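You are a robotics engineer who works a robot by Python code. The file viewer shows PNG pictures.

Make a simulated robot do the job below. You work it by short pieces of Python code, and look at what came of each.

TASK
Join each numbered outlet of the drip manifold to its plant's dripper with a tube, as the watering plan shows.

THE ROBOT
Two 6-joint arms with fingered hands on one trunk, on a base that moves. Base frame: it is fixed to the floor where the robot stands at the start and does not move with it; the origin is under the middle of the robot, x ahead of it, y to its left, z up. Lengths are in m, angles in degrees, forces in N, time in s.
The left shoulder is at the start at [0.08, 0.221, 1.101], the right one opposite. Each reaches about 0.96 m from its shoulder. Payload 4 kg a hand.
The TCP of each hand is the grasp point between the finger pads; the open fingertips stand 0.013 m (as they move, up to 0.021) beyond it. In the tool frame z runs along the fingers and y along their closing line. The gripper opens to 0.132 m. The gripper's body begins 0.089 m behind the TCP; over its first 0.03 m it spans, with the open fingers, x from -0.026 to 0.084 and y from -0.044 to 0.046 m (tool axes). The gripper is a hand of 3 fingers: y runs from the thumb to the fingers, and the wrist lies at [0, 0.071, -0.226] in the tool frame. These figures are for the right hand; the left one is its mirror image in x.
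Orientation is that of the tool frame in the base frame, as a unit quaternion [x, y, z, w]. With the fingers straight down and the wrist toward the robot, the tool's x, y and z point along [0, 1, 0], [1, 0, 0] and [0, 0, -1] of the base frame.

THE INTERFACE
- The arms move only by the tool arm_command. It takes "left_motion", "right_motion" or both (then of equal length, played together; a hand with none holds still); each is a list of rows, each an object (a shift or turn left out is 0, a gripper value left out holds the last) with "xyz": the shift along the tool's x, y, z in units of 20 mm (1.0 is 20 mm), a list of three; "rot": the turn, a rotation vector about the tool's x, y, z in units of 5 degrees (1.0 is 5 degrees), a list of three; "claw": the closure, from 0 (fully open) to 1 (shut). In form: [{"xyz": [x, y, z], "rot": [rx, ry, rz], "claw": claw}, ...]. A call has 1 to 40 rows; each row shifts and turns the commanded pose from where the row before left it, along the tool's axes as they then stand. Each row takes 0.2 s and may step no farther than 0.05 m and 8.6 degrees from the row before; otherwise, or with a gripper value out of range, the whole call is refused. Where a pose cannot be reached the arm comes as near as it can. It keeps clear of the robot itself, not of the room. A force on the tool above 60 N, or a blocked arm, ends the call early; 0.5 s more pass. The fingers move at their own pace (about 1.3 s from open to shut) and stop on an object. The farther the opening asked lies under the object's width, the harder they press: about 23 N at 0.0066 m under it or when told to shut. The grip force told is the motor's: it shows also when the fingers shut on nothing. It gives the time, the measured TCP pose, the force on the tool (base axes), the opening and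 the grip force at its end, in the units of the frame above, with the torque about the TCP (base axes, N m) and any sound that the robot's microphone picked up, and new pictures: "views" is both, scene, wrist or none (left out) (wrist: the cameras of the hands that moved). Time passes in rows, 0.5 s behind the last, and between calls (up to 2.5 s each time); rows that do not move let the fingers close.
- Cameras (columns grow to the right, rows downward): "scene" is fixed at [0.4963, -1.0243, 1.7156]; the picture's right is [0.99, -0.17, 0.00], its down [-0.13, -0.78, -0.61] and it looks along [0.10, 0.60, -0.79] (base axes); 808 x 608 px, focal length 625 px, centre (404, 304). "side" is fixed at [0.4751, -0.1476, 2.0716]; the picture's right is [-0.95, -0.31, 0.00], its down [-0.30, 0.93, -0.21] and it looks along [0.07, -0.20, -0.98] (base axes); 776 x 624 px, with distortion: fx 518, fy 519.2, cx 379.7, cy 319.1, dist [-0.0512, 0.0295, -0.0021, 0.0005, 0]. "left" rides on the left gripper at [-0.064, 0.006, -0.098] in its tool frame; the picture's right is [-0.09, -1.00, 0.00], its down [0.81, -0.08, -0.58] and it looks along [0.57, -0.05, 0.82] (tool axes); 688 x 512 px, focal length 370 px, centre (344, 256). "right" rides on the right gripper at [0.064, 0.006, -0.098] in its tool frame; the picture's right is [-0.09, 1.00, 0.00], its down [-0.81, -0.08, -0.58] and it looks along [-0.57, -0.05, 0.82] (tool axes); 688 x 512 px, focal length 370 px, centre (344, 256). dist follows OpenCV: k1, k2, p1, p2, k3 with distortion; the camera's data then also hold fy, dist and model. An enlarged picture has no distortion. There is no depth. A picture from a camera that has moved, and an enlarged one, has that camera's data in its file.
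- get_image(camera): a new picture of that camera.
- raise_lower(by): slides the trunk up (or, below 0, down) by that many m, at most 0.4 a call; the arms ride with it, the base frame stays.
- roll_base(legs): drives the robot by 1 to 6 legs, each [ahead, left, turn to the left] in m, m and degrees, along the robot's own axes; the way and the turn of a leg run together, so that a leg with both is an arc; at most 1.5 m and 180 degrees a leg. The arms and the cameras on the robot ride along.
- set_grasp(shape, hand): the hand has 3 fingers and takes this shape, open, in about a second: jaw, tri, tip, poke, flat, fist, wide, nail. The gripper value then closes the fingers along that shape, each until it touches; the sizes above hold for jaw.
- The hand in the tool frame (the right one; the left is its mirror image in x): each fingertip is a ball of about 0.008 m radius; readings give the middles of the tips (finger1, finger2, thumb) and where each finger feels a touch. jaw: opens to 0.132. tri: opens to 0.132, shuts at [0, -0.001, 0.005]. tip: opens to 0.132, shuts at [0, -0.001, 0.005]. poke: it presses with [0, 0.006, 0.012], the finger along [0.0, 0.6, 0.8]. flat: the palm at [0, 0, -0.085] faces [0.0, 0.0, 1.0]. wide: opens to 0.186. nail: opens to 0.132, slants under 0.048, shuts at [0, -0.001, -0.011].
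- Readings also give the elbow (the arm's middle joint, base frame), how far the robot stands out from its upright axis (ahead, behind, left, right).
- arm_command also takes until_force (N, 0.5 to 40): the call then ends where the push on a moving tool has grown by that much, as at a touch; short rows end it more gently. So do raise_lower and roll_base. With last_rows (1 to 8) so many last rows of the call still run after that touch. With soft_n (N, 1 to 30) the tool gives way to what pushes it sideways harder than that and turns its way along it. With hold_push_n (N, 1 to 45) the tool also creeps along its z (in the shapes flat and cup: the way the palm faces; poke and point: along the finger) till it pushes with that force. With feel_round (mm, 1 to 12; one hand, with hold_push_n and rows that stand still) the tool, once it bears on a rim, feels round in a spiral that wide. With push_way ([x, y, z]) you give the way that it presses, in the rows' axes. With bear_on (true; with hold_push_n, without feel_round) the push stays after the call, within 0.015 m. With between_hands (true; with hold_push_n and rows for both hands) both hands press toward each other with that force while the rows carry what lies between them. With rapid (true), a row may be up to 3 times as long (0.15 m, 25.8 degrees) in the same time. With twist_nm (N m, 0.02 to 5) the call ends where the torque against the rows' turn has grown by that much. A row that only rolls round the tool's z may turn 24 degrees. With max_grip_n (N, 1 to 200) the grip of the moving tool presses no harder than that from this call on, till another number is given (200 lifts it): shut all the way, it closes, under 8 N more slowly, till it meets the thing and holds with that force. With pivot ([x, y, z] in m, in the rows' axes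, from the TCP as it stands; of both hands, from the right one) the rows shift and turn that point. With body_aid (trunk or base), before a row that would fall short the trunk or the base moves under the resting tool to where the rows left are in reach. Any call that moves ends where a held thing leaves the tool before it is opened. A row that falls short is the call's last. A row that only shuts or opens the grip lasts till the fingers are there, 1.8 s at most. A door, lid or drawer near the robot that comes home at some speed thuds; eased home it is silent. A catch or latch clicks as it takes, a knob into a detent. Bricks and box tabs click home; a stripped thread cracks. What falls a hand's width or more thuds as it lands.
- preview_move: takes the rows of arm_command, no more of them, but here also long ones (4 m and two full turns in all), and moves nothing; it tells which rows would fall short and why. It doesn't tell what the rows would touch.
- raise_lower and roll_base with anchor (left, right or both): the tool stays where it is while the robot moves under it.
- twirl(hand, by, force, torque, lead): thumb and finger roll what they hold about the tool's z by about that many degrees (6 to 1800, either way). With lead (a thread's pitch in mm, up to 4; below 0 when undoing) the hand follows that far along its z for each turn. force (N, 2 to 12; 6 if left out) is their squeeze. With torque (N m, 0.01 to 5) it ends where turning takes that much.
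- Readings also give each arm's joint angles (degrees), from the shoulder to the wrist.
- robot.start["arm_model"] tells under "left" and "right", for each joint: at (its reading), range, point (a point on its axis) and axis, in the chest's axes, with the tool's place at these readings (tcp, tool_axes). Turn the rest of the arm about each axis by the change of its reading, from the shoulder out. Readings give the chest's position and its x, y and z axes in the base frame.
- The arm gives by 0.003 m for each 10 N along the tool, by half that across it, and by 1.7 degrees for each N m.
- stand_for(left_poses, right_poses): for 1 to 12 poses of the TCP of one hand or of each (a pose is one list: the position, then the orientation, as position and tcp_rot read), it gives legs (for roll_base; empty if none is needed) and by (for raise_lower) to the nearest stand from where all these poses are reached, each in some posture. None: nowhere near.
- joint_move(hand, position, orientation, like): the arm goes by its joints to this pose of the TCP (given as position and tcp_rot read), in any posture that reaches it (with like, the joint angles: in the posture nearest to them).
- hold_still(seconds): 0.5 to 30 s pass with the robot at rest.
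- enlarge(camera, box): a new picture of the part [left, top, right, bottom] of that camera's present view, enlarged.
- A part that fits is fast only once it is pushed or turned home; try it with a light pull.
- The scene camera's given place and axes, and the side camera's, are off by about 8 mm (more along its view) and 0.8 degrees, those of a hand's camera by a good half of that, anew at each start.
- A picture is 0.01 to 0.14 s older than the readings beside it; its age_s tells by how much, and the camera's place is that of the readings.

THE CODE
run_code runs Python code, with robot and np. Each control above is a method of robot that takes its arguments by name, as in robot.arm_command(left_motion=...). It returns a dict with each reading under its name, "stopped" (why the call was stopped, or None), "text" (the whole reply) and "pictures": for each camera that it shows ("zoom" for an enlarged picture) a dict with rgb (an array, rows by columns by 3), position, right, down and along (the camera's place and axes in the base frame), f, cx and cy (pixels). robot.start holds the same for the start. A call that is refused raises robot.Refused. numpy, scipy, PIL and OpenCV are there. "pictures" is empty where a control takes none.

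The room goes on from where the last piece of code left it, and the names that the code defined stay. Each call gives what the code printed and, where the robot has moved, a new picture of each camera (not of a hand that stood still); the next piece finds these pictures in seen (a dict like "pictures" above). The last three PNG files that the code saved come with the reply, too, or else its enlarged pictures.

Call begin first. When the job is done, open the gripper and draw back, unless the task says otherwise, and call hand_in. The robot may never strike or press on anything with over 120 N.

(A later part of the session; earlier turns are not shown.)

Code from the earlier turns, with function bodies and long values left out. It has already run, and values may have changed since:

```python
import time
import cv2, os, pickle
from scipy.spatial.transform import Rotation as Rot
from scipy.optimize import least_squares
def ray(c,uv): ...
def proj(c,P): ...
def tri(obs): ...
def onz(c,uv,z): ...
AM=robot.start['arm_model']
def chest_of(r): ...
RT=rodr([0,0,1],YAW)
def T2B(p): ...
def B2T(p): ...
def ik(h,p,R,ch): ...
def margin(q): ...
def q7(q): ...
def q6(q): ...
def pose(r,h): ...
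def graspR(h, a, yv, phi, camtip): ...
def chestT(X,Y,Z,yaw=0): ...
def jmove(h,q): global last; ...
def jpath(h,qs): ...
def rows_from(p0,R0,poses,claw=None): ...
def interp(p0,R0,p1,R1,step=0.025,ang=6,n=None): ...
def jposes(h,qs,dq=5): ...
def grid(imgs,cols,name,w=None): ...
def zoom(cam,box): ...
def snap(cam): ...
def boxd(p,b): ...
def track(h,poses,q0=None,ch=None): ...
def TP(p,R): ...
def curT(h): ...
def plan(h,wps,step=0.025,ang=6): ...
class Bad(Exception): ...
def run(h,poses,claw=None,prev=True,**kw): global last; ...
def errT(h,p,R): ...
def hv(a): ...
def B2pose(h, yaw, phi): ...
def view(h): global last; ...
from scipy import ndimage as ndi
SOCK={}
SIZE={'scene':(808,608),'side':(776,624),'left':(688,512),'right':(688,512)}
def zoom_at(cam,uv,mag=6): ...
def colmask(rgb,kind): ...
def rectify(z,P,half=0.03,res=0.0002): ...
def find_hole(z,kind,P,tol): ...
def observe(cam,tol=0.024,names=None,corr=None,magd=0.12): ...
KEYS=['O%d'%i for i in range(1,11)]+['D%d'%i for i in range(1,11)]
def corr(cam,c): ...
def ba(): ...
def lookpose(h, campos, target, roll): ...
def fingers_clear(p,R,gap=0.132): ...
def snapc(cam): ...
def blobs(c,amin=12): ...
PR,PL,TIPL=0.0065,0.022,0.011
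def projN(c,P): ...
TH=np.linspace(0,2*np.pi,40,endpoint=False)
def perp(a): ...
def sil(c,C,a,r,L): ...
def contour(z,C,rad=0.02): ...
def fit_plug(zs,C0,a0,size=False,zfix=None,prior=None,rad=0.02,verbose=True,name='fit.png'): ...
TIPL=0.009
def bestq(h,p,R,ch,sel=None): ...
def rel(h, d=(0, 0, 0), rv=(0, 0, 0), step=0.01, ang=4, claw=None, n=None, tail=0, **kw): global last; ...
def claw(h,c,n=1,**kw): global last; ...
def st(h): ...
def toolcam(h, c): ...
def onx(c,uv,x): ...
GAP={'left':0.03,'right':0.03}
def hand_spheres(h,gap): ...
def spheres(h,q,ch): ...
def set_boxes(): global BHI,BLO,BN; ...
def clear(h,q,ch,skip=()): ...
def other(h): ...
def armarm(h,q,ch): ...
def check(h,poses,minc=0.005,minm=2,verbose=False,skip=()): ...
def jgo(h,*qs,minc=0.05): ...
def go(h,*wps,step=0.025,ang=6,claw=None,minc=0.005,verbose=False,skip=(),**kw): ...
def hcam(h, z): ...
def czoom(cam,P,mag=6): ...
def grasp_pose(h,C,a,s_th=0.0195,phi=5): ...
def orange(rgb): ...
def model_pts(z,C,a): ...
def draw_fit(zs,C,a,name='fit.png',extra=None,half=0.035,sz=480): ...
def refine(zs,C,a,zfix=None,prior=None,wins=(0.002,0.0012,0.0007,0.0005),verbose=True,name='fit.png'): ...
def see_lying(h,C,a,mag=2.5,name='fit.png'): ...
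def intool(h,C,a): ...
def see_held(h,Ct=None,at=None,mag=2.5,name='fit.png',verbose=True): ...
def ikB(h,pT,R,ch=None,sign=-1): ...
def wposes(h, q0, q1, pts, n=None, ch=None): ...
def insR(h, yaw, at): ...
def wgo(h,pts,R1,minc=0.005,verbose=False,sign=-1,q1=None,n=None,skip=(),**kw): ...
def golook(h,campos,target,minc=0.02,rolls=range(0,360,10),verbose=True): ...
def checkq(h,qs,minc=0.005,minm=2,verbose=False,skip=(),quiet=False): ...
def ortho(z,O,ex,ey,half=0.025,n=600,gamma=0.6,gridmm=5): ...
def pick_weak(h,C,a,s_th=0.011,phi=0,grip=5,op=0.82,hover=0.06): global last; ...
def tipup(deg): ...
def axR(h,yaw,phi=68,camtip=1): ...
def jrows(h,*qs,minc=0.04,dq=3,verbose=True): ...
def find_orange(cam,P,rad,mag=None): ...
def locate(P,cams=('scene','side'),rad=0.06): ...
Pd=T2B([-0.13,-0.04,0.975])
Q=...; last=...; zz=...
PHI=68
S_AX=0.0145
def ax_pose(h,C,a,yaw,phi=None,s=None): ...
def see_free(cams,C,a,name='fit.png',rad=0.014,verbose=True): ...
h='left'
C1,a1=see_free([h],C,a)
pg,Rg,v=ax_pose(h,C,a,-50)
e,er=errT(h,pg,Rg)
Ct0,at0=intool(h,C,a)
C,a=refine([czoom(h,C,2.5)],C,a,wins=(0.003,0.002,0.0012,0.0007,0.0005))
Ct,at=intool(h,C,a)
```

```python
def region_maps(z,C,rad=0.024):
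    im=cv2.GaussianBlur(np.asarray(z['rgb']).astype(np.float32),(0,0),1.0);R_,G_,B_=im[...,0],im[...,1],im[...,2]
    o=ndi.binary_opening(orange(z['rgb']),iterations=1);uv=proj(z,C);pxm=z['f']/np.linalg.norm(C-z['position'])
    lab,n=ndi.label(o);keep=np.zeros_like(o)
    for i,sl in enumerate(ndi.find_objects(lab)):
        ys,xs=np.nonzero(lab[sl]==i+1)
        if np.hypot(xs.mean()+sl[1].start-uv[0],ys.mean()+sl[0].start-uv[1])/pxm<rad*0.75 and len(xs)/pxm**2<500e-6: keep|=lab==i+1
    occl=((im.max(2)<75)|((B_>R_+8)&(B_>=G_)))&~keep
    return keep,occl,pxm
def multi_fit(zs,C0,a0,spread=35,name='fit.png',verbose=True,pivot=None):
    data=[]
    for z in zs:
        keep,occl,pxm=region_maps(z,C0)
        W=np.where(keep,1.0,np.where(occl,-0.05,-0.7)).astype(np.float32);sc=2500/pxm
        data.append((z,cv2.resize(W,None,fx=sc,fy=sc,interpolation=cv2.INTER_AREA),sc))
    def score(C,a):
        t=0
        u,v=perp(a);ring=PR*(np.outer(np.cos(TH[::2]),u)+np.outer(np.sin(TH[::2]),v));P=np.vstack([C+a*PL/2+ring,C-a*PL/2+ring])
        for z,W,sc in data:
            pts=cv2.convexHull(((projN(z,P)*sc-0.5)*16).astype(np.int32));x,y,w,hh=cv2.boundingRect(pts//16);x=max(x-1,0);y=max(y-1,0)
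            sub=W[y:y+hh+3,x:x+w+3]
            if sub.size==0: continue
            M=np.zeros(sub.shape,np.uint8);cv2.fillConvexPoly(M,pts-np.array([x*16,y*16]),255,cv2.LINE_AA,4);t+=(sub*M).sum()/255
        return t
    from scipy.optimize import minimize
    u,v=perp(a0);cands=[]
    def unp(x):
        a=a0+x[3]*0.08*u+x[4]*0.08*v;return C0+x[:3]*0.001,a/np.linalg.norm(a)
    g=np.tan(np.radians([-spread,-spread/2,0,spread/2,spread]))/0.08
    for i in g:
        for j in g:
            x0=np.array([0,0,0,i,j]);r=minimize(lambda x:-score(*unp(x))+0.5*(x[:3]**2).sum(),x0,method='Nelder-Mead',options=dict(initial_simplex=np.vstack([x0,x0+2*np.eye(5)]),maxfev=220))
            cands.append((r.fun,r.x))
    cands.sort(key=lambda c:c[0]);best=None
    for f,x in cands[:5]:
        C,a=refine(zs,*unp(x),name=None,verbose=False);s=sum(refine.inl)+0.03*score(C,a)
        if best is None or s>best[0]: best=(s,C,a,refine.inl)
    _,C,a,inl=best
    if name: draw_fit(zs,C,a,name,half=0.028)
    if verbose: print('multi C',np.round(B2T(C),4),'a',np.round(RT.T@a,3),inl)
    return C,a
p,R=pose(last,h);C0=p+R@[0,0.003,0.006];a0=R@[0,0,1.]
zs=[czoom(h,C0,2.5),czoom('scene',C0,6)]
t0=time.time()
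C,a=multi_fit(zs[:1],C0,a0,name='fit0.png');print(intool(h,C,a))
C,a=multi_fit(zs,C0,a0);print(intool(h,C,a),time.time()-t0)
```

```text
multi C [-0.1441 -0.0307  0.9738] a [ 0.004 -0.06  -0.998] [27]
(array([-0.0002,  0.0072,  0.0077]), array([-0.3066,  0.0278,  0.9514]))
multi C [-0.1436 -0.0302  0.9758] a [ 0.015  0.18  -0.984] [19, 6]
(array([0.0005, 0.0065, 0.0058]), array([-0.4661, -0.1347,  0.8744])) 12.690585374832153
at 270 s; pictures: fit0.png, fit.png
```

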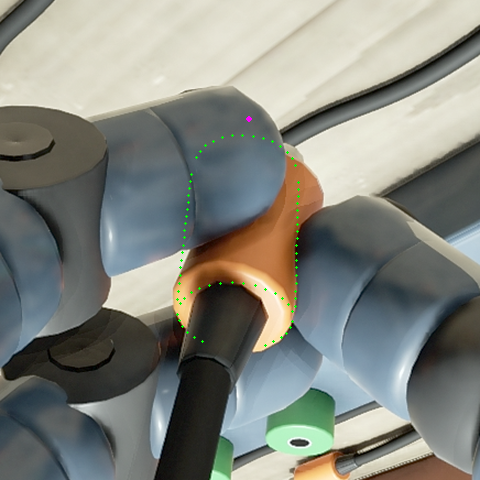

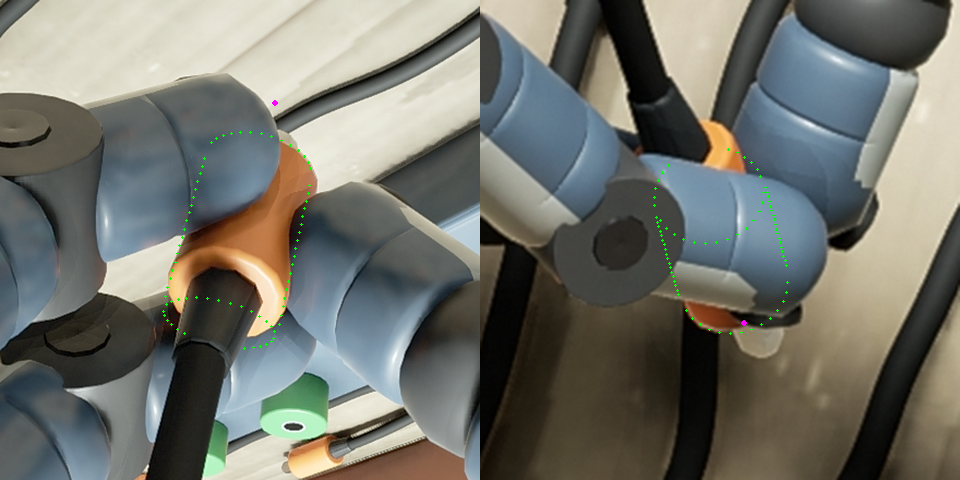

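```python
claw(h,0.72,n=2);GAP[h]=0.038
p,R=curT(h);go(h,(p-0.12*hv(-50)+[0,0,0.02],R),step=0.012)
last=robot.hold_still(seconds=2)
Q,e,zz=locate(Pd);C,a=see_free(['scene','side'],Q,np.array([0,0,-1.]))
S_TH=0.0197;PHS=10
def side_pose(h,C,a,yaw,phi=None,s=None,dz=0.0042):
    phi=PHS if phi is None else phi;s=s or S_TH
    CT,aT=B2T(C),RT.T@a;v=hv(yaw)-aT*(aT@hv(yaw));v/=np.linalg.norm(v)
    R=graspR(h,aT,v,phi,0)
    return CT+aT*(PL/2-s)-R@[0,-0.0003,dz],R,v
for yaw in (-10,-25,-40):
    pg,Rg,v=side_pose(h,C,a,yaw);print(yaw,bestq(h,pg,Rg,chest_of(last)),bestq(h,pg-0.06*v,Rg,chest_of(last)))
pg,Rg,v=side_pose(h,C,a,-25)
wgo(h,[[-0.22,0.12,1.03],pg-0.07*v+[0,0,0.01]],Rg,verbose=True,minc=0.03)
go(h,(pg-0.035*v,Rg),step=0.012,verbose=True)
C1,a1=see_free([h],C,a)
```

```text
refined C [-0.1429 -0.0282  0.9739] a [-0.002  0.006 -1.   ] inl [59, 50]
-10 [([-37, -23, 108, -104, 14, -161], 11, 0.0927), ([-37, -23, 108, 76, -14, 19], 39, 0.0928)] [([-46, -31, 113, -92, 4, -172], 0, 0.1035), ([-46, -31, 113, 88, -4, 8], 34, 0.1034)]
-25 [([-21, -22, 108, -97, 43, -172], 0, 0.0891), ([-21, -22, 108, 83, -43, 8], 39, 0.0891)] [([-20, -31, 113, -93, 44, -177], -5, 0.0998), ([-20, -31, 113, 87, -44, 3], 34, 0.0998)]
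-40 [([-10, -17, 104, -97, 70, -174], -2, 0.0892), ([-10, -17, 104, 83, -70, 6], 43, 0.0893)] [([-2, -24, 109, -97, 78, -177], -5, 0.0896), ([-2, -24, 109, 83, -78, 3], 37, 0.0897)]
left margin 6 clear (0.0917, 't2', 'table') arms (0.175, 't2', 'elbow') dq 3 end [-20. -33. 116.  86. -44.   4.]
left margin 33 clear (0.0927, 'wrist', 'table') arms (0.179, 't2', 'elbow') dq 2 end [-21. -27. 111.  85. -44.   6.]
refined C [-0.1391 -0.0273  0.9737] a [-0.026  0.032 -0.999] inl [71]
at 287 s; pictures: scene, left, side, fit.png
```

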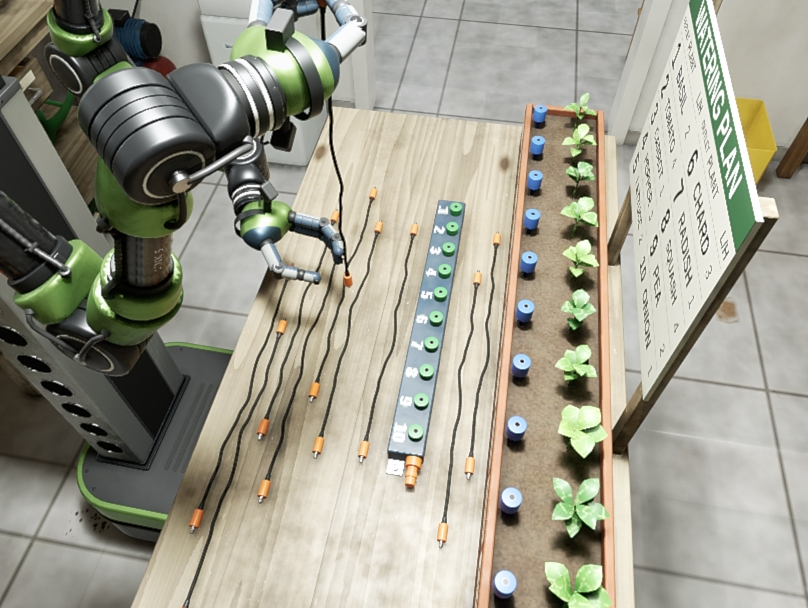

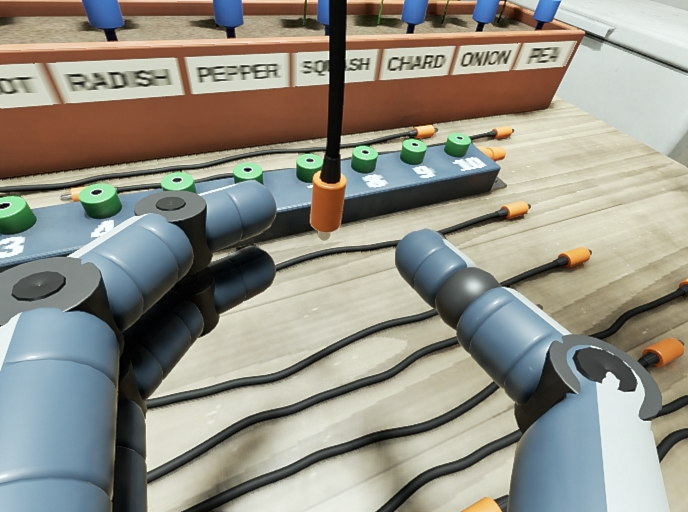

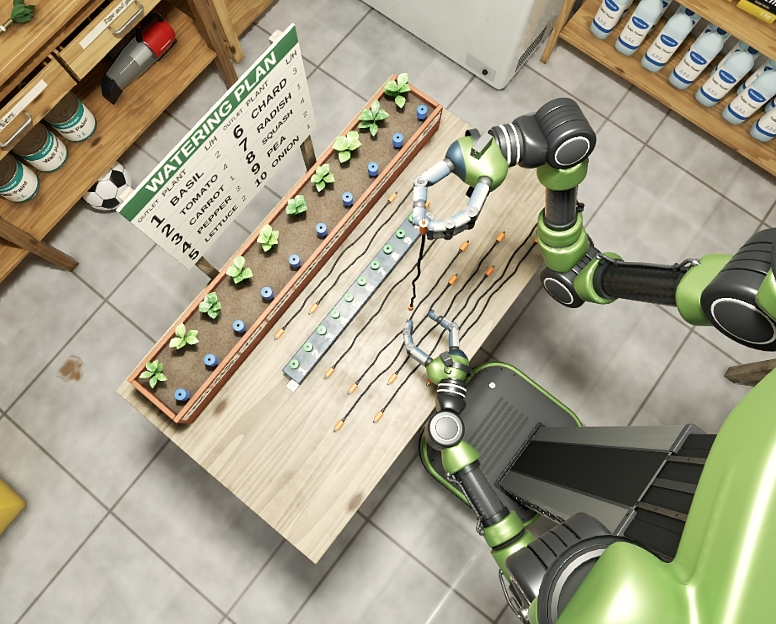

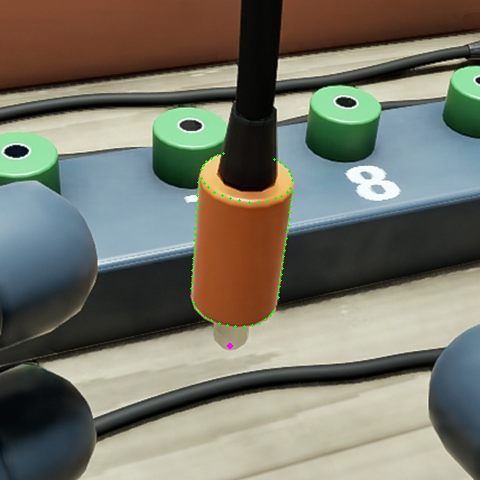

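```python
def see_sock(h,k,mag=2.5,z=None,tol=0.008):
    P=SOCK[k];z=z or czoom(h,P,mag);b=find_hole(z,k[0],P,tol)
    if b is None: return None
    return onz(z,b[1],P[2]),b[3],z,b[1]
rays=[]
for k in ('O3','O4','O5','O6','O7','O8','O9','O10'):
    r_=see_sock('left',k,4)
    if r_: print(k,np.round((B2T(r_[0])-B2T(SOCK[k]))*1000,1),round(r_[1],2));rays.append((k,r_[2],r_[3]))
def pnp(rays,rotsd=0.002):
    def res(x):
        out=[]
        for k,z,uv in rays:
            P=z['position']+Rot.from_rotvec(x[3:]).inv().apply(SOCK[k]-z['position']-x[:3]);o,d=ray(z,uv);out+=list(np.cross(P-o,d)/0.0001)
        return np.r_[out,x[:3]/0.003,x[3:]/rotsd]
    x=least_squares(res,np.zeros(6),x_scale=1e-3).x;return x
x=pnp(rays);print('camera true minus believed (table axes, mm, deg)',RT.T@x[:3]*1000,np.degrees(RT.T@x[3:]))
print(last['robot x, y, heading'],last['chest position'])
```

```text
O4 [ 1.2 -0.7  0. ] 0.98
O5 [ 1.2 -0.8  0. ] 0.98
O6 [ 1.3 -0.8  0. ] 0.99
O7 [ 1.4 -0.9  0. ] 0.98
O8 [ 1.5 -1.   0. ] 0.98
O9 [ 1.6 -1.2  0. ] 0.99
O10 [ 1.6 -1.3  0. ] 0.99
camera true minus believed (table axes, mm, deg) [-0.9686  0.7803 -0.1561] [ 0.0395  0.005  -0.0293]
[0.0601, -0.2271, -20.4] [0.0624, -0.2288, 1.4493]
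at 287 s; pictures: 522_zoom.png, 523_zoom.png, 524_zoom.png
```

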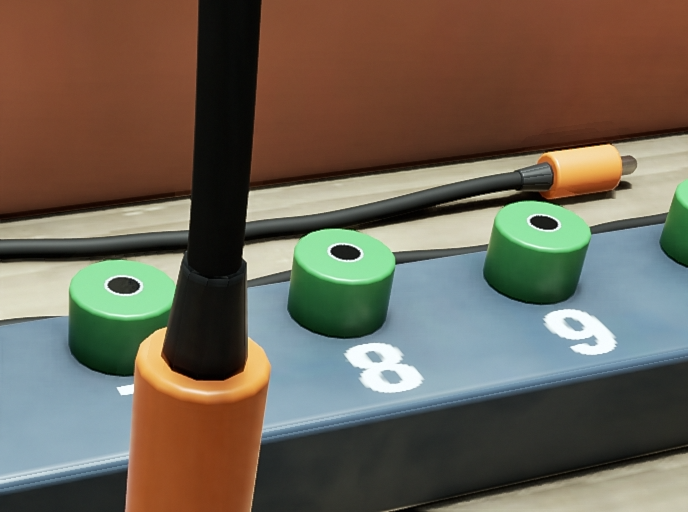

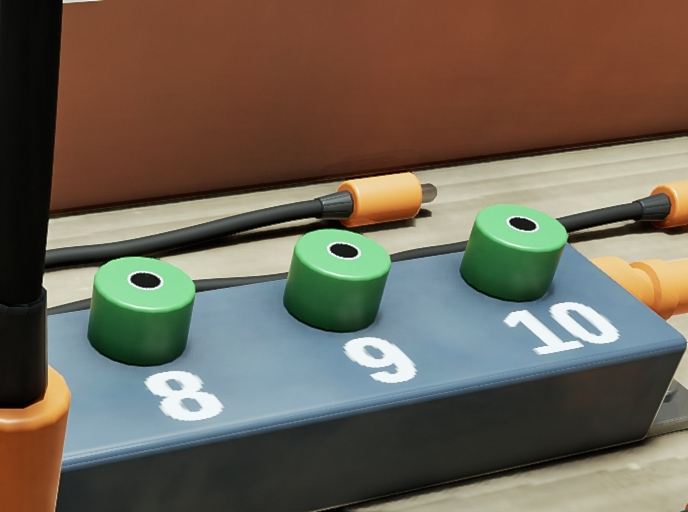

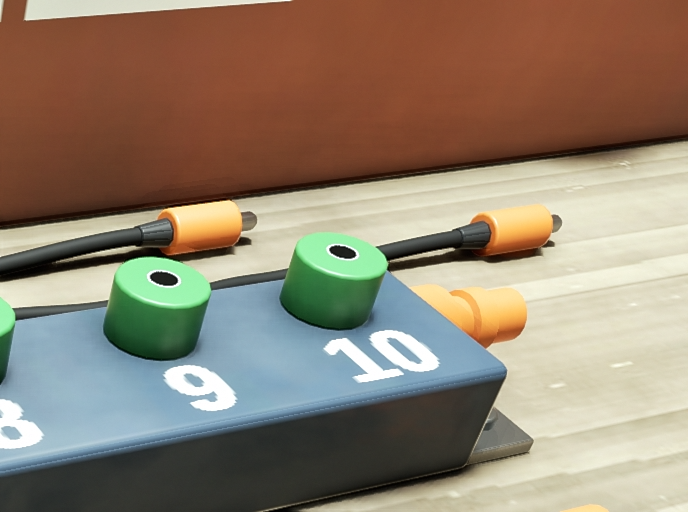

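```python
C,a=C1,np.array([0,0,-1.])
pg,Rg,v=side_pose(h,C,a,-25)
claw(h,0.8);GAP[h]=0.027
go(h,(pg,Rg),step=0.008,ang=3,verbose=True)
for it in range(2):
    C,a=see_free([h],C,a,name='fit0.png');Ct0,at0=intool(h,C,a);print(Ct0,at0)
    pg,Rg,v=side_pose(h,C,a,-25);e,er=errT(h,pg,Rg);print(e,er)
    if np.abs(e).max()<0.6: break
    rel(h,-e/1000,step=0.003)
C,a=see_free([h],C,a,name='fit0.png');Ct0,at0=intool(h,C,a);print(Ct0,at0)
claw(h,1.0,n=3,max_grip_n=15);st(h);GAP[h]=0.008
C,a=refine([czoom(h,C,2.5)],C,a,wins=(0.002,0.0012,0.0007,0.0005));Ct,at=intool(h,C,a);print(Ct,at)
grid([czoom('scene',C,6)['rgb']],1,'b.png')
```

```text
left margin 36 clear (0.0875, 'wrist', 'table') arms (0.185, 't2', 'elbow') dq 2 end [-21. -21. 107.  84. -44.   8.]
refined C [-0.1393 -0.027   0.9729] a [-0.028  0.044 -0.999] inl [70]
[ 0.008  -0.0004  0.0064] [0.9906 0.028  0.1342]
[-0.9  0.9 -0.6] [-2.42 -1.39 -0.  ]
refined C [-0.1408 -0.0273  0.9728] a [-0.027  0.043 -0.999] inl [68]
[0.0085 0.0004 0.0056] [0.9903 0.0277 0.1359]
[-0.4 -0.3 -0.3] [-2.36 -1.31 -0.  ]
refined C [-0.1408 -0.0273  0.9728] a [-0.028  0.044 -0.999] inl [70]
[0.0085 0.0004 0.0056] [0.9904 0.0279 0.135 ]
left p [-0.1447 -0.026   0.9821] F [-0.4 -0.4 -1.2] gap 0.003 grip 15.0 tips [[-11.8, 8.9, 4.7], [12.0, 10.2, 5.3], [0.0, -10.5, 3.7]] {'left_touch': [[-0.0105, 0.0034, 0.0019], [0.0103, 0.0061, 0.0051], [0.0004, -0.0056, 0.0029]], 'right_touch': [[0.0081, 0.0057, 0.0073], [-0.0109, 0.0044, 0.007], [0.0001, -0.0061, 0.0071]]}
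refined C [-0.133  -0.0319  0.9604] a [-0.275 -0.097 -0.957] inl [33]
[ 0.0191 -0.0004  0.0167] [ 0.9783 -0.2042 -0.0346]
at 292 s; pictures: scene, left, side, fit0.png, fit.png, b.png
```

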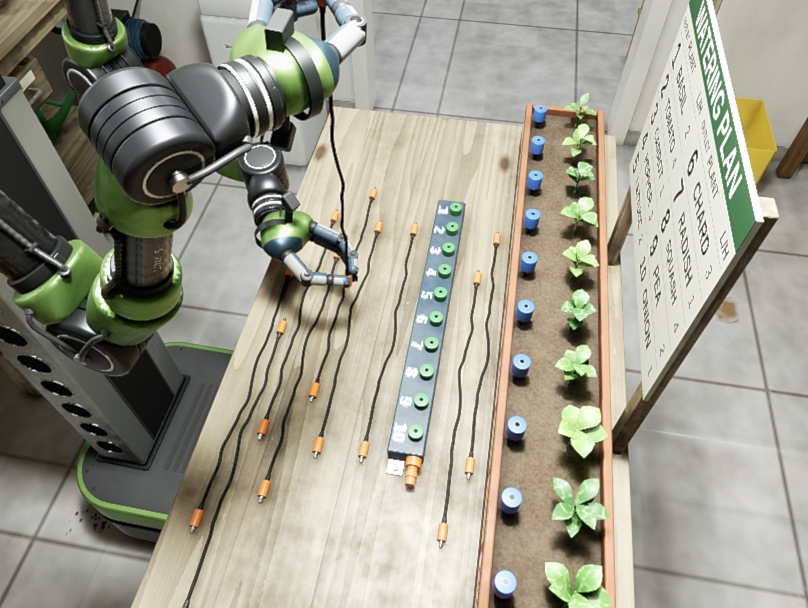

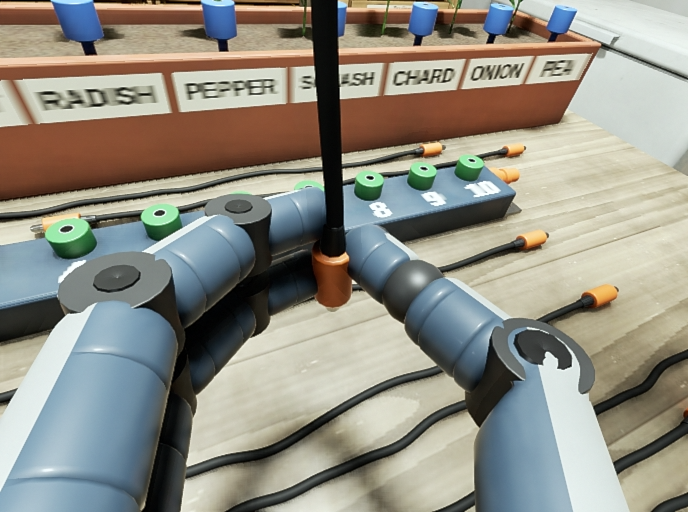

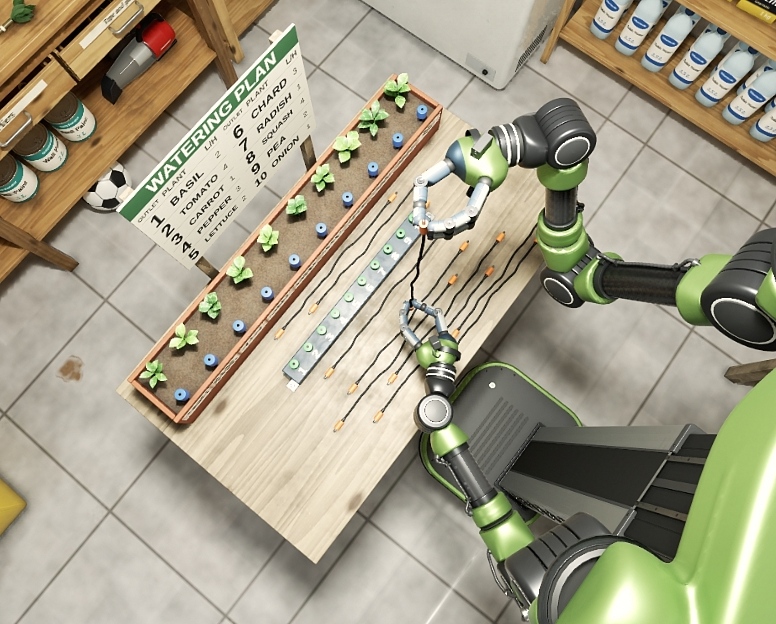

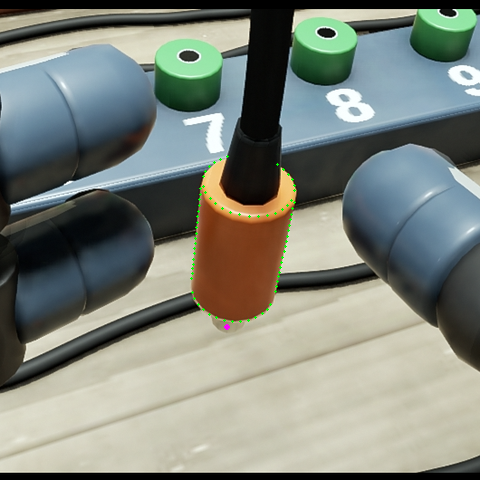

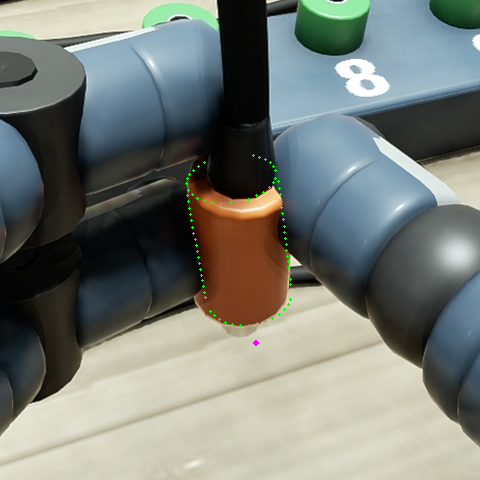

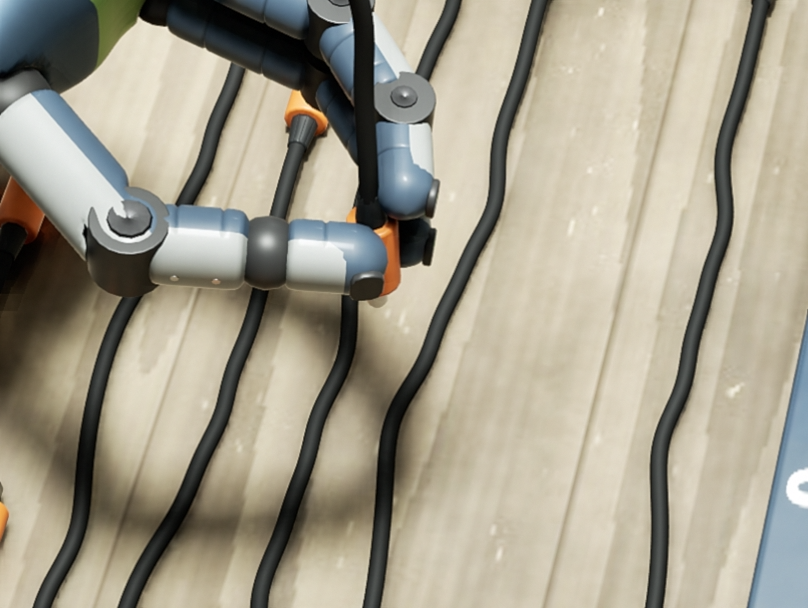

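```python
def edge_img(rgb):
    im=cv2.GaussianBlur(np.asarray(rgb).astype(np.float32),(0,0),0.8);R_,G_,B_=im[...,0],im[...,1],im[...,2]
    d=R_-0.6*G_-0.4*B_
    return 0.6*d+0.4*d*170/(R_+45)
def refine(zs,C,a,zfix=None,prior=None,wins=(0.002,0.0012,0.0007,0.0005),verbose=True,name='fit.png'):
    Os=[edge_img(z['rgb']) for z in zs]
    for win in wins:
        meas=[]
        for z,O in zip(zs,Os):
            P,Tn,kind=model_pts(z,C,a);uv=projN(z,P);t=projN(z,P+1e-4*Tn)-uv;t/=np.linalg.norm(t,axis=1)[:,None];n=np.c_[t[:,1],-t[:,0]]
            cen=np.array([proj(z,C) if k!=2 else proj(z,C+a*((p-C)@a)) for p,k in zip(P,kind)]);n*=np.sign(((uv-cen)*n).sum(1))[:,None]
            pxm=z['f']/np.linalg.norm(C-z['position']);K=max(4,int(win*pxm*2));s=np.arange(-K-2,K+3)*0.5
            g=uv[:,None]+s[None,:,None]*n[:,None]-0.5
            pr=sum(ndi.map_coordinates(O,[g[...,1]+o*t[:,1:],g[...,0]+o*t[:,:1]],order=1,mode='nearest') for o in (-1,0,1))/3
            gr=(pr[:,:-2]-pr[:,2:]);i=gr[:,1:-1].argmax(1)+1;r_=np.arange(len(i));g0,gm,gp=gr[r_,i],gr[r_,i-1],gr[r_,i+1]
            ok=(g0>=gm)&(g0>=gp)&(g0>2.0)&(pr[r_,np.maximum(i-3,0)]>20)
            off=s[i+1]+0.5*0.5*(gm-gp)/np.minimum(gm-2*g0+gp,-1e-6)
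            m=uv+np.where(ok,off,0)[:,None]*n
            out=m+n*0.0007*pxm-0.5;col=np.array([ndi.map_coordinates(z['rgb'][...,k].astype(np.float32),[out[:,1],out[:,0]],order=1,mode='nearest') for k in range(3)])
            dark=(col.max(0)<60)|((col[2]>col[0]+5)&(col.max(0)<170))
            w=np.where(ok,np.clip(g0/8,0,1),0)*np.where(kind==0,1,np.where(kind==1,0.0,0.7))
            meas.append((m,n,w,pxm,kind,dark))
        u,v=perp(a);C0,a0=C,a
        def unp(x):
            aa=a0+x[3]*u+x[4]*v;return C0+x[:3],aa/np.linalg.norm(aa)
        def ds(x):
            Cc,aa=unp(x);out=[]
            for z,(m,n,w,pxm,kind,dark) in zip(zs,meas):
                P=model_pts(z,Cc,aa)[0]
                if len(P)!=len(m): P=model_pts(z,C0,a0)[0]+(Cc-C0)
                out.append(((projN(z,P)-m)*n).sum(1)/pxm*1000)
            return out
        sc=max(0.12,win*1000/4)
        def res(x):
            Cc,aa=unp(x);e=[]
            for d,m in zip(ds(x),meas):
                s_=np.where(m[5]&(d>0),0.08,sc)     # next to a finger the outline may be hidden
                e.append(np.sign(d)*np.sqrt(np.log1p((d/s_)**2))*s_*m[2]/0.3)
            e+=[x[:3]/0.01,x[3:]/0.5]
            if zfix is not None: e.append([(Cc[2]-zfix)/0.00005,aa[2]/0.005])
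            if prior is not None: e.append(prior(Cc,aa))
            return np.concatenate(e)
        x=least_squares(res,np.zeros(5),x_scale=[.001]*3+[.05]*2).x;C,a=unp(x)
    inl=[int(((np.abs(d)<0.25)&(m[2]>0.2)).sum()) for d,m in zip(ds(x),meas)]
    if name: draw_fit(zs,C,a,name,half=0.028)
    if verbose: print('refined C',np.round(B2T(C),4),'a',np.round(RT.T@a,3),'inl',inl)
    refine.inl=inl
    return C,a
def see_held(h,Ct,at,name='fit.png',sdz=0.001,sda=0.06,z=None):
    p,R=pose(last,h);C,a=p+R@Ct,R@at;z=z or czoom(h,C,2.5)
    def prior(Cc,aa):
        c,b=R.T@(Cc-p),R.T@aa;return np.array([(c[2]-Ct[2])/sdz,(b[2]-at[2])/sda,(b[1]-at[1])/0.3])
    C1,a1=fit_plug([z],C,a,prior=lambda c_,a_:3*prior(c_,a_),name=None,verbose=False,rad=0.014)
    C1,a1=refine([z],C1,a1,prior=prior,name=name,verbose=False,wins=(0.0012,0.0008,0.0005,0.0005))
    c,b=intool(h,C1,a1);print('held C',np.round(c*1000,1),'a',np.round(b,3),'tip',np.round((c+b*0.02)*1000,1),'inl',refine.inl)
    return c,b
z=czoom(h,pose(last,h)[0]+pose(last,h)[1]@Ct0,2.5)
Ct,at=see_held(h,Ct0,at0,z=z,sdz=0.003,sda=0.2,name='fit0.png')
Ct,at=see_held(h,Ct0,at0,z=z)
p,R=pose(last,h)
draw_fit([czoom('scene',p,6),czoom('side',p,6)],p+R@Ct,R@at,'b.png')
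grid([np.clip(edge_img(z['rgb'])*2+60,0,255)],1,'m.png')
```

```text
held C [8.5 0.2 4.7] a [ 0.99  -0.081  0.117] tip [28.3 -1.4  7. ] inl [28]
held C [9.4 0.2 5.5] a [ 0.987 -0.09   0.137] tip [29.1 -1.6  8.2] inl [29]
at 292 s; pictures: fit.png, b.png, m.png
```

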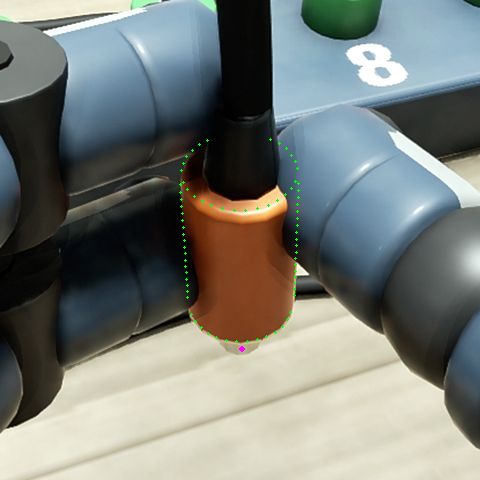

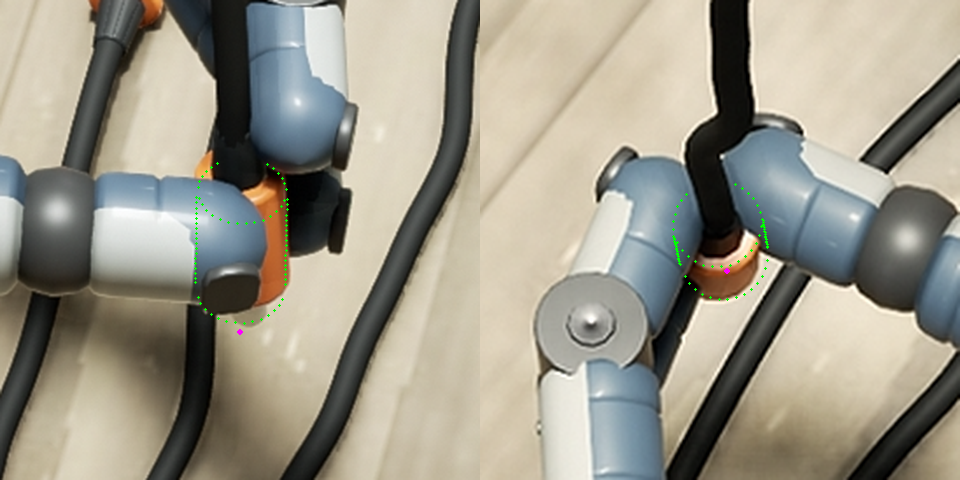

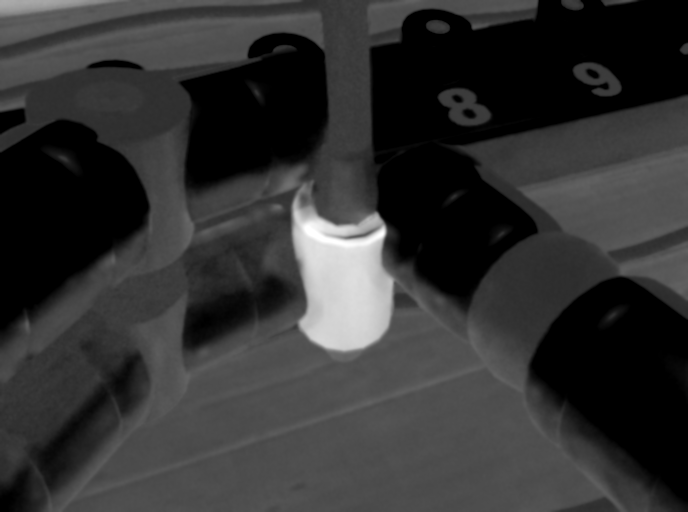

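```python
def tip_pose(h,k,yaw,Ct,at,dz):
    R=insR(h,yaw,at);tip=Ct+at*(PL/2+TIPL)
    return B2T(SOCK[k])+[0,0,dz]-R@tip,R
go('right',([-0.12,0.0,1.37],tipup(90)),step=0.01,verbose=True)
pg,Rg=tip_pose(h,'O3',-20,Ct,at,0.012)
go(h,([-0.08,0.06,0.98],Rg),step=0.01,verbose=True)
go('right',([-0.09,0.04,1.33],tipup(90)),step=0.01,verbose=True)
go(h,(pg+[0,0,0.02],Rg),(pg,Rg),step=0.01,verbose=True);st(h);print(errT(h,pg,Rg))
def shiftcam(z,x):
    d=dict(z);d['position']=z['position']+x[:3];Rr=Rot.from_rotvec(x[3:])
    for k in ('right','down','along'): d[k]=Rr.apply(z[k])
    return d
def selfloc(h,names,verbose=True):
    rays=[];c=hcam(h,dict(f=369.9,cx=344.,cy=256.))
    for k in names:
        if (SOCK[k]-c['position'])@c['along']<0.03: continue
        uv=proj(c,SOCK[k])
        if not(12<uv[0]<676 and 12<uv[1]<500): continue
        r_=see_sock(h,k,3,tol=0.005)
        if r_: rays.append((k,r_[2],r_[3]))
    x=pnp(rays) if rays else np.zeros(6)
    if verbose: print('selfloc',[r[0] for r in rays],np.round(RT.T@x[:3]*1000,1),np.round(np.degrees(RT.T@x[3:]),2))
    return x,len(rays)
x,n=selfloc(h,['O1','O2','O3','O4','O5','O6','O7'])
p,R=pose(last,h);C,a=p+R@Ct+x[:3],R@at
zs=[shiftcam(czoom(h,C,2.5),x),czoom('scene',C,6)]
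C2,a2=refine(zs,C,a,wins=(0.002,0.0012,0.0008,0.0005))
draw_fit(zs,C2,a2,'fit.png',extra=[(SOCK['O3'],(255,255,0))],sz=640,half=0.04)
print('tip-socket',np.round((B2T(C2+a2*0.02)-B2T(SOCK['O3']))*1000,1),intool(h,C2-x[:3],a2))
```

```text
right margin 12 clear (0.1777, 'elbow', 'table') arms (0.181, 'elbow', 'ring') dq 1 end [  -0.   16.  133.   53.  -74. -110.]
left margin 40 clear (0.073, 'f0', 'manif') arms (0.189, 'ring', 'elbow') dq 2 end [ -3. -16. 102.  82. -57.   2.]
right margin 15 clear (0.1773, 'elbow', 'table') arms (0.22, 'cam', 'cam') dq 2 end [  -6.   15.  126.   50.  -66. -115.]
left margin 46 clear (0.023, 'f0', 'outl') arms (0.226, 'cam', 'cam') dq 2 end [  9.  -4.  85.  83. -68.  -5.]
left p [-0.007   0.1294  0.9442] F [ 0.1 -0.2  0.7] gap 0.0026 grip 10.1 tips [[-11.5, 8.3, 5.0], [12.5, 9.5, 5.8], [0.6, -9.5, 3.9]] {'left_touch': [[-0.0097, 0.0046, -0.0001], [0.0111, 0.0066, 0.0051], [0.001, -0.0055, 0.0022]], 'right_touch': [[0.0081, 0.0055, 0.0068], [-0.0108, 0.0052, 0.0078], [-0.001, -0.0061, 0.0072]]}
(array([ 1.4, -0.1, -2.3]), array([ 0.02, -0.14,  0.22]))
selfloc ['O5', 'O6'] [-0.7 -0.6  1.2] [-0.   -0.   -0.01]
refined C [-0.005   0.1293  0.9368] a [ 0.178 -0.102 -0.979] inl [28, 26]
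tip-socket [ 2.7 -1.8 12.7] (array([0.0083, 0.0006, 0.0035]), array([ 0.9354, -0.1223,  0.3319]))
at 302 s; pictures: scene, right, left, side, fit.png
```

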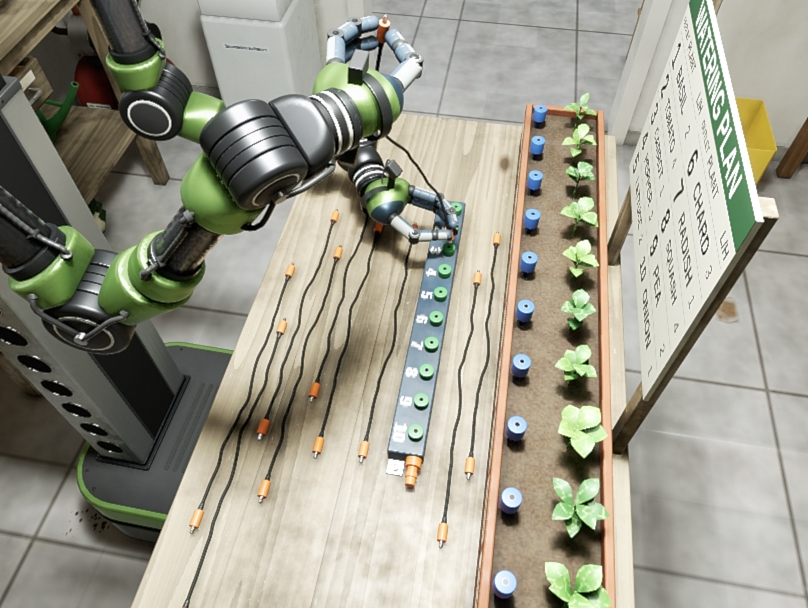

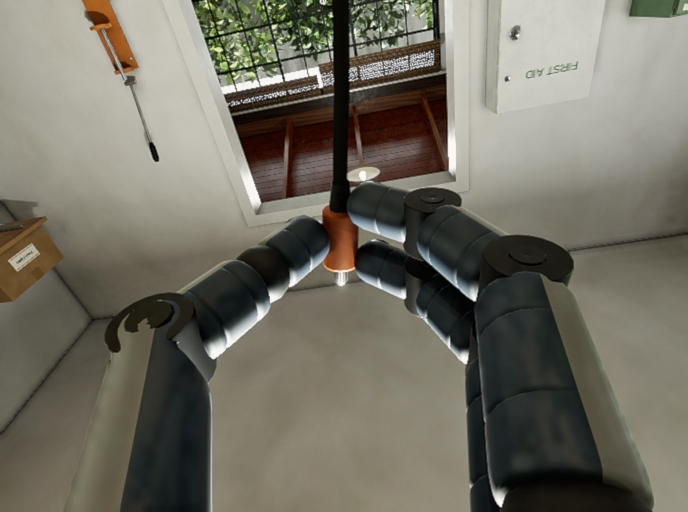

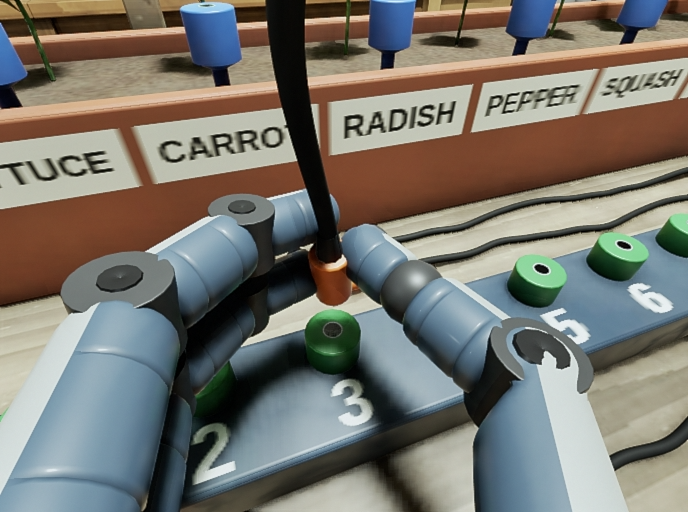

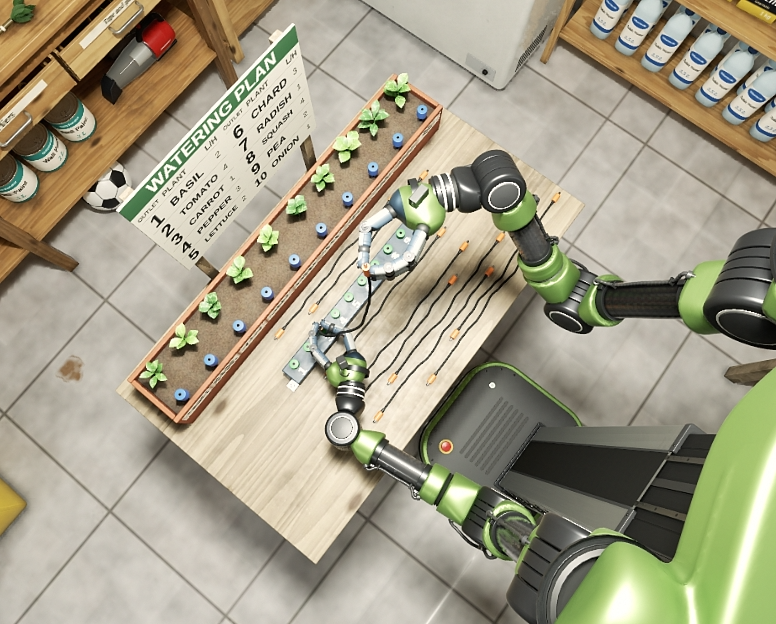

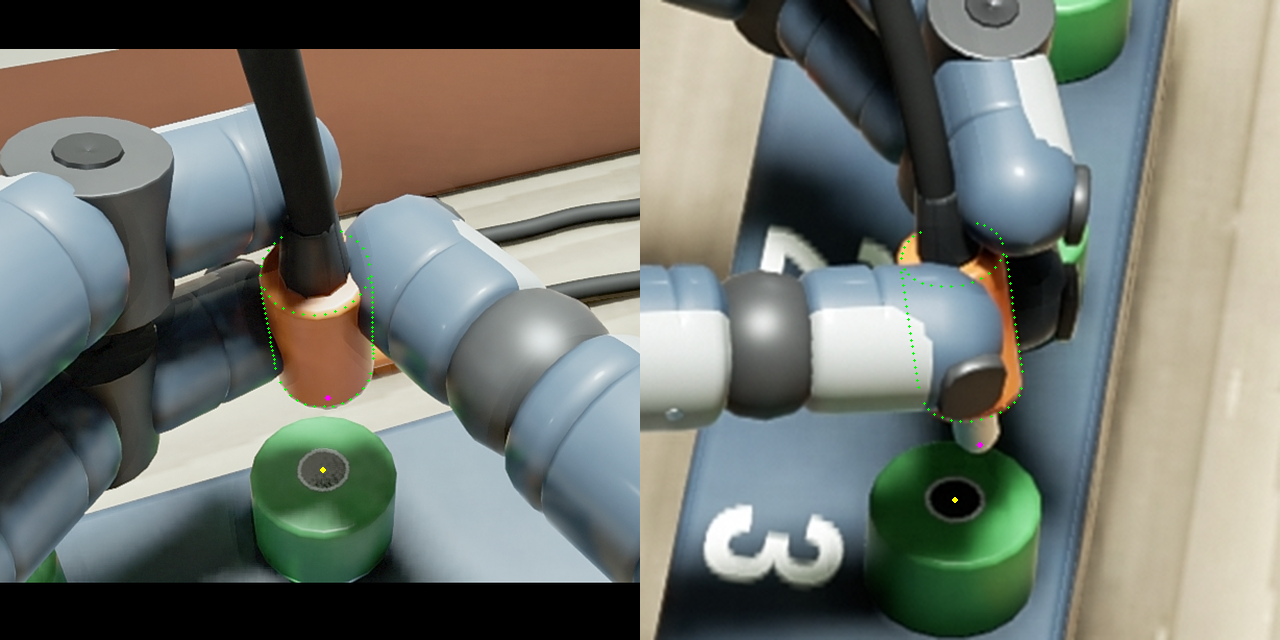

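```python
def measure(h,k,Ct,at,names=None,cams=('scene',),name='fit.png'):
    names=names or [n for n in KEYS if n!=k and np.linalg.norm(SOCK[n]-SOCK[k])<0.21]
    x,n=selfloc(h,[k]+names)
    p,R=pose(last,h);C,a=p+R@Ct+x[:3],R@at
    zs=[shiftcam(czoom(h,C,2.5),x)]+[czoom(c,C,6) if c not in AM else czoom(c,C,4) for c in cams]
    C2,a2=refine(zs,C,a,prior=lambda c_,a_:np.r_[(a_-a)/0.15,(c_-C)/0.003],wins=(0.002,0.0012,0.0008,0.0005),name=None)
    draw_fit(zs,C2,a2,name,extra=[(SOCK[k],(255,255,0))],sz=600,half=0.035)
    d=B2T(C2+a2*0.02)-B2T(SOCK[k]);Ct,at=intool(h,C2-x[:3],a2)
    print('tip-socket',np.round(d*1000,1),'Ct',np.round(Ct*1000,1),'at',np.round(at,3))
    return d,RT.T@a2,Ct,at
def align(h,d,aT,Ct,at,dz,rot=True):
    # turn about the barb's tip till the plug is upright, and shift the tip to dz over the hole
    p,R=curT(h);tip=p+R@(Ct+at*0.02)
    rv=np.cross(aT,[0,0,-1.]);s=np.linalg.norm(rv);rv=rv/s*np.arcsin(s) if rot and s>1e-6 else np.zeros(3)
    Rn=Rot.from_rotvec(rv).as_matrix()@R;pn=tip+np.array([-d[0],-d[1],dz-d[2]])-Rn@(Ct+at*0.02)
    return rel(h,pn-p,np.degrees(rv),step=0.003,ang=2)
Ct,at=intool(h,C2-x[:3],a2);d=B2T(C2+a2*0.02)-B2T(SOCK['O3'])
align(h,d,RT.T@a2,Ct,at,0.005);st(h)
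d,aT,Ct,at=measure(h,'O3',Ct,at)
```

```text
left p [-0.0059  0.1285  0.9374] F [-0.2 -0.3 -0.3] gap 0.0026 grip 10.0 tips [[-11.5, 8.3, 5.0], [12.5, 9.5, 5.8], [0.6, -9.5, 3.9]] {'left_touch': [[-0.0099, 0.005, 0.0005], [0.0108, 0.0074, 0.0056], [0.0007, -0.0059, 0.003]], 'right_touch': [[0.0081, 0.0056, 0.0072], [-0.0114, 0.0051, 0.0068], [-0.0012, -0.006, 0.0059]]}
selfloc ['O4', 'O5', 'O6'] [-0.2 -0.4  1.4] [-0.05 -0.    0.08]
refined C [-0.0046  0.1294  0.9287] a [-0.003 -0.014 -1.   ] inl [23, 8]
tip-socket [-0.5  0.1  4.2] Ct [9.4 0.5 4.2] at [ 0.935 -0.132  0.328]
at 304 s; pictures: scene, left, side, fit.png
```

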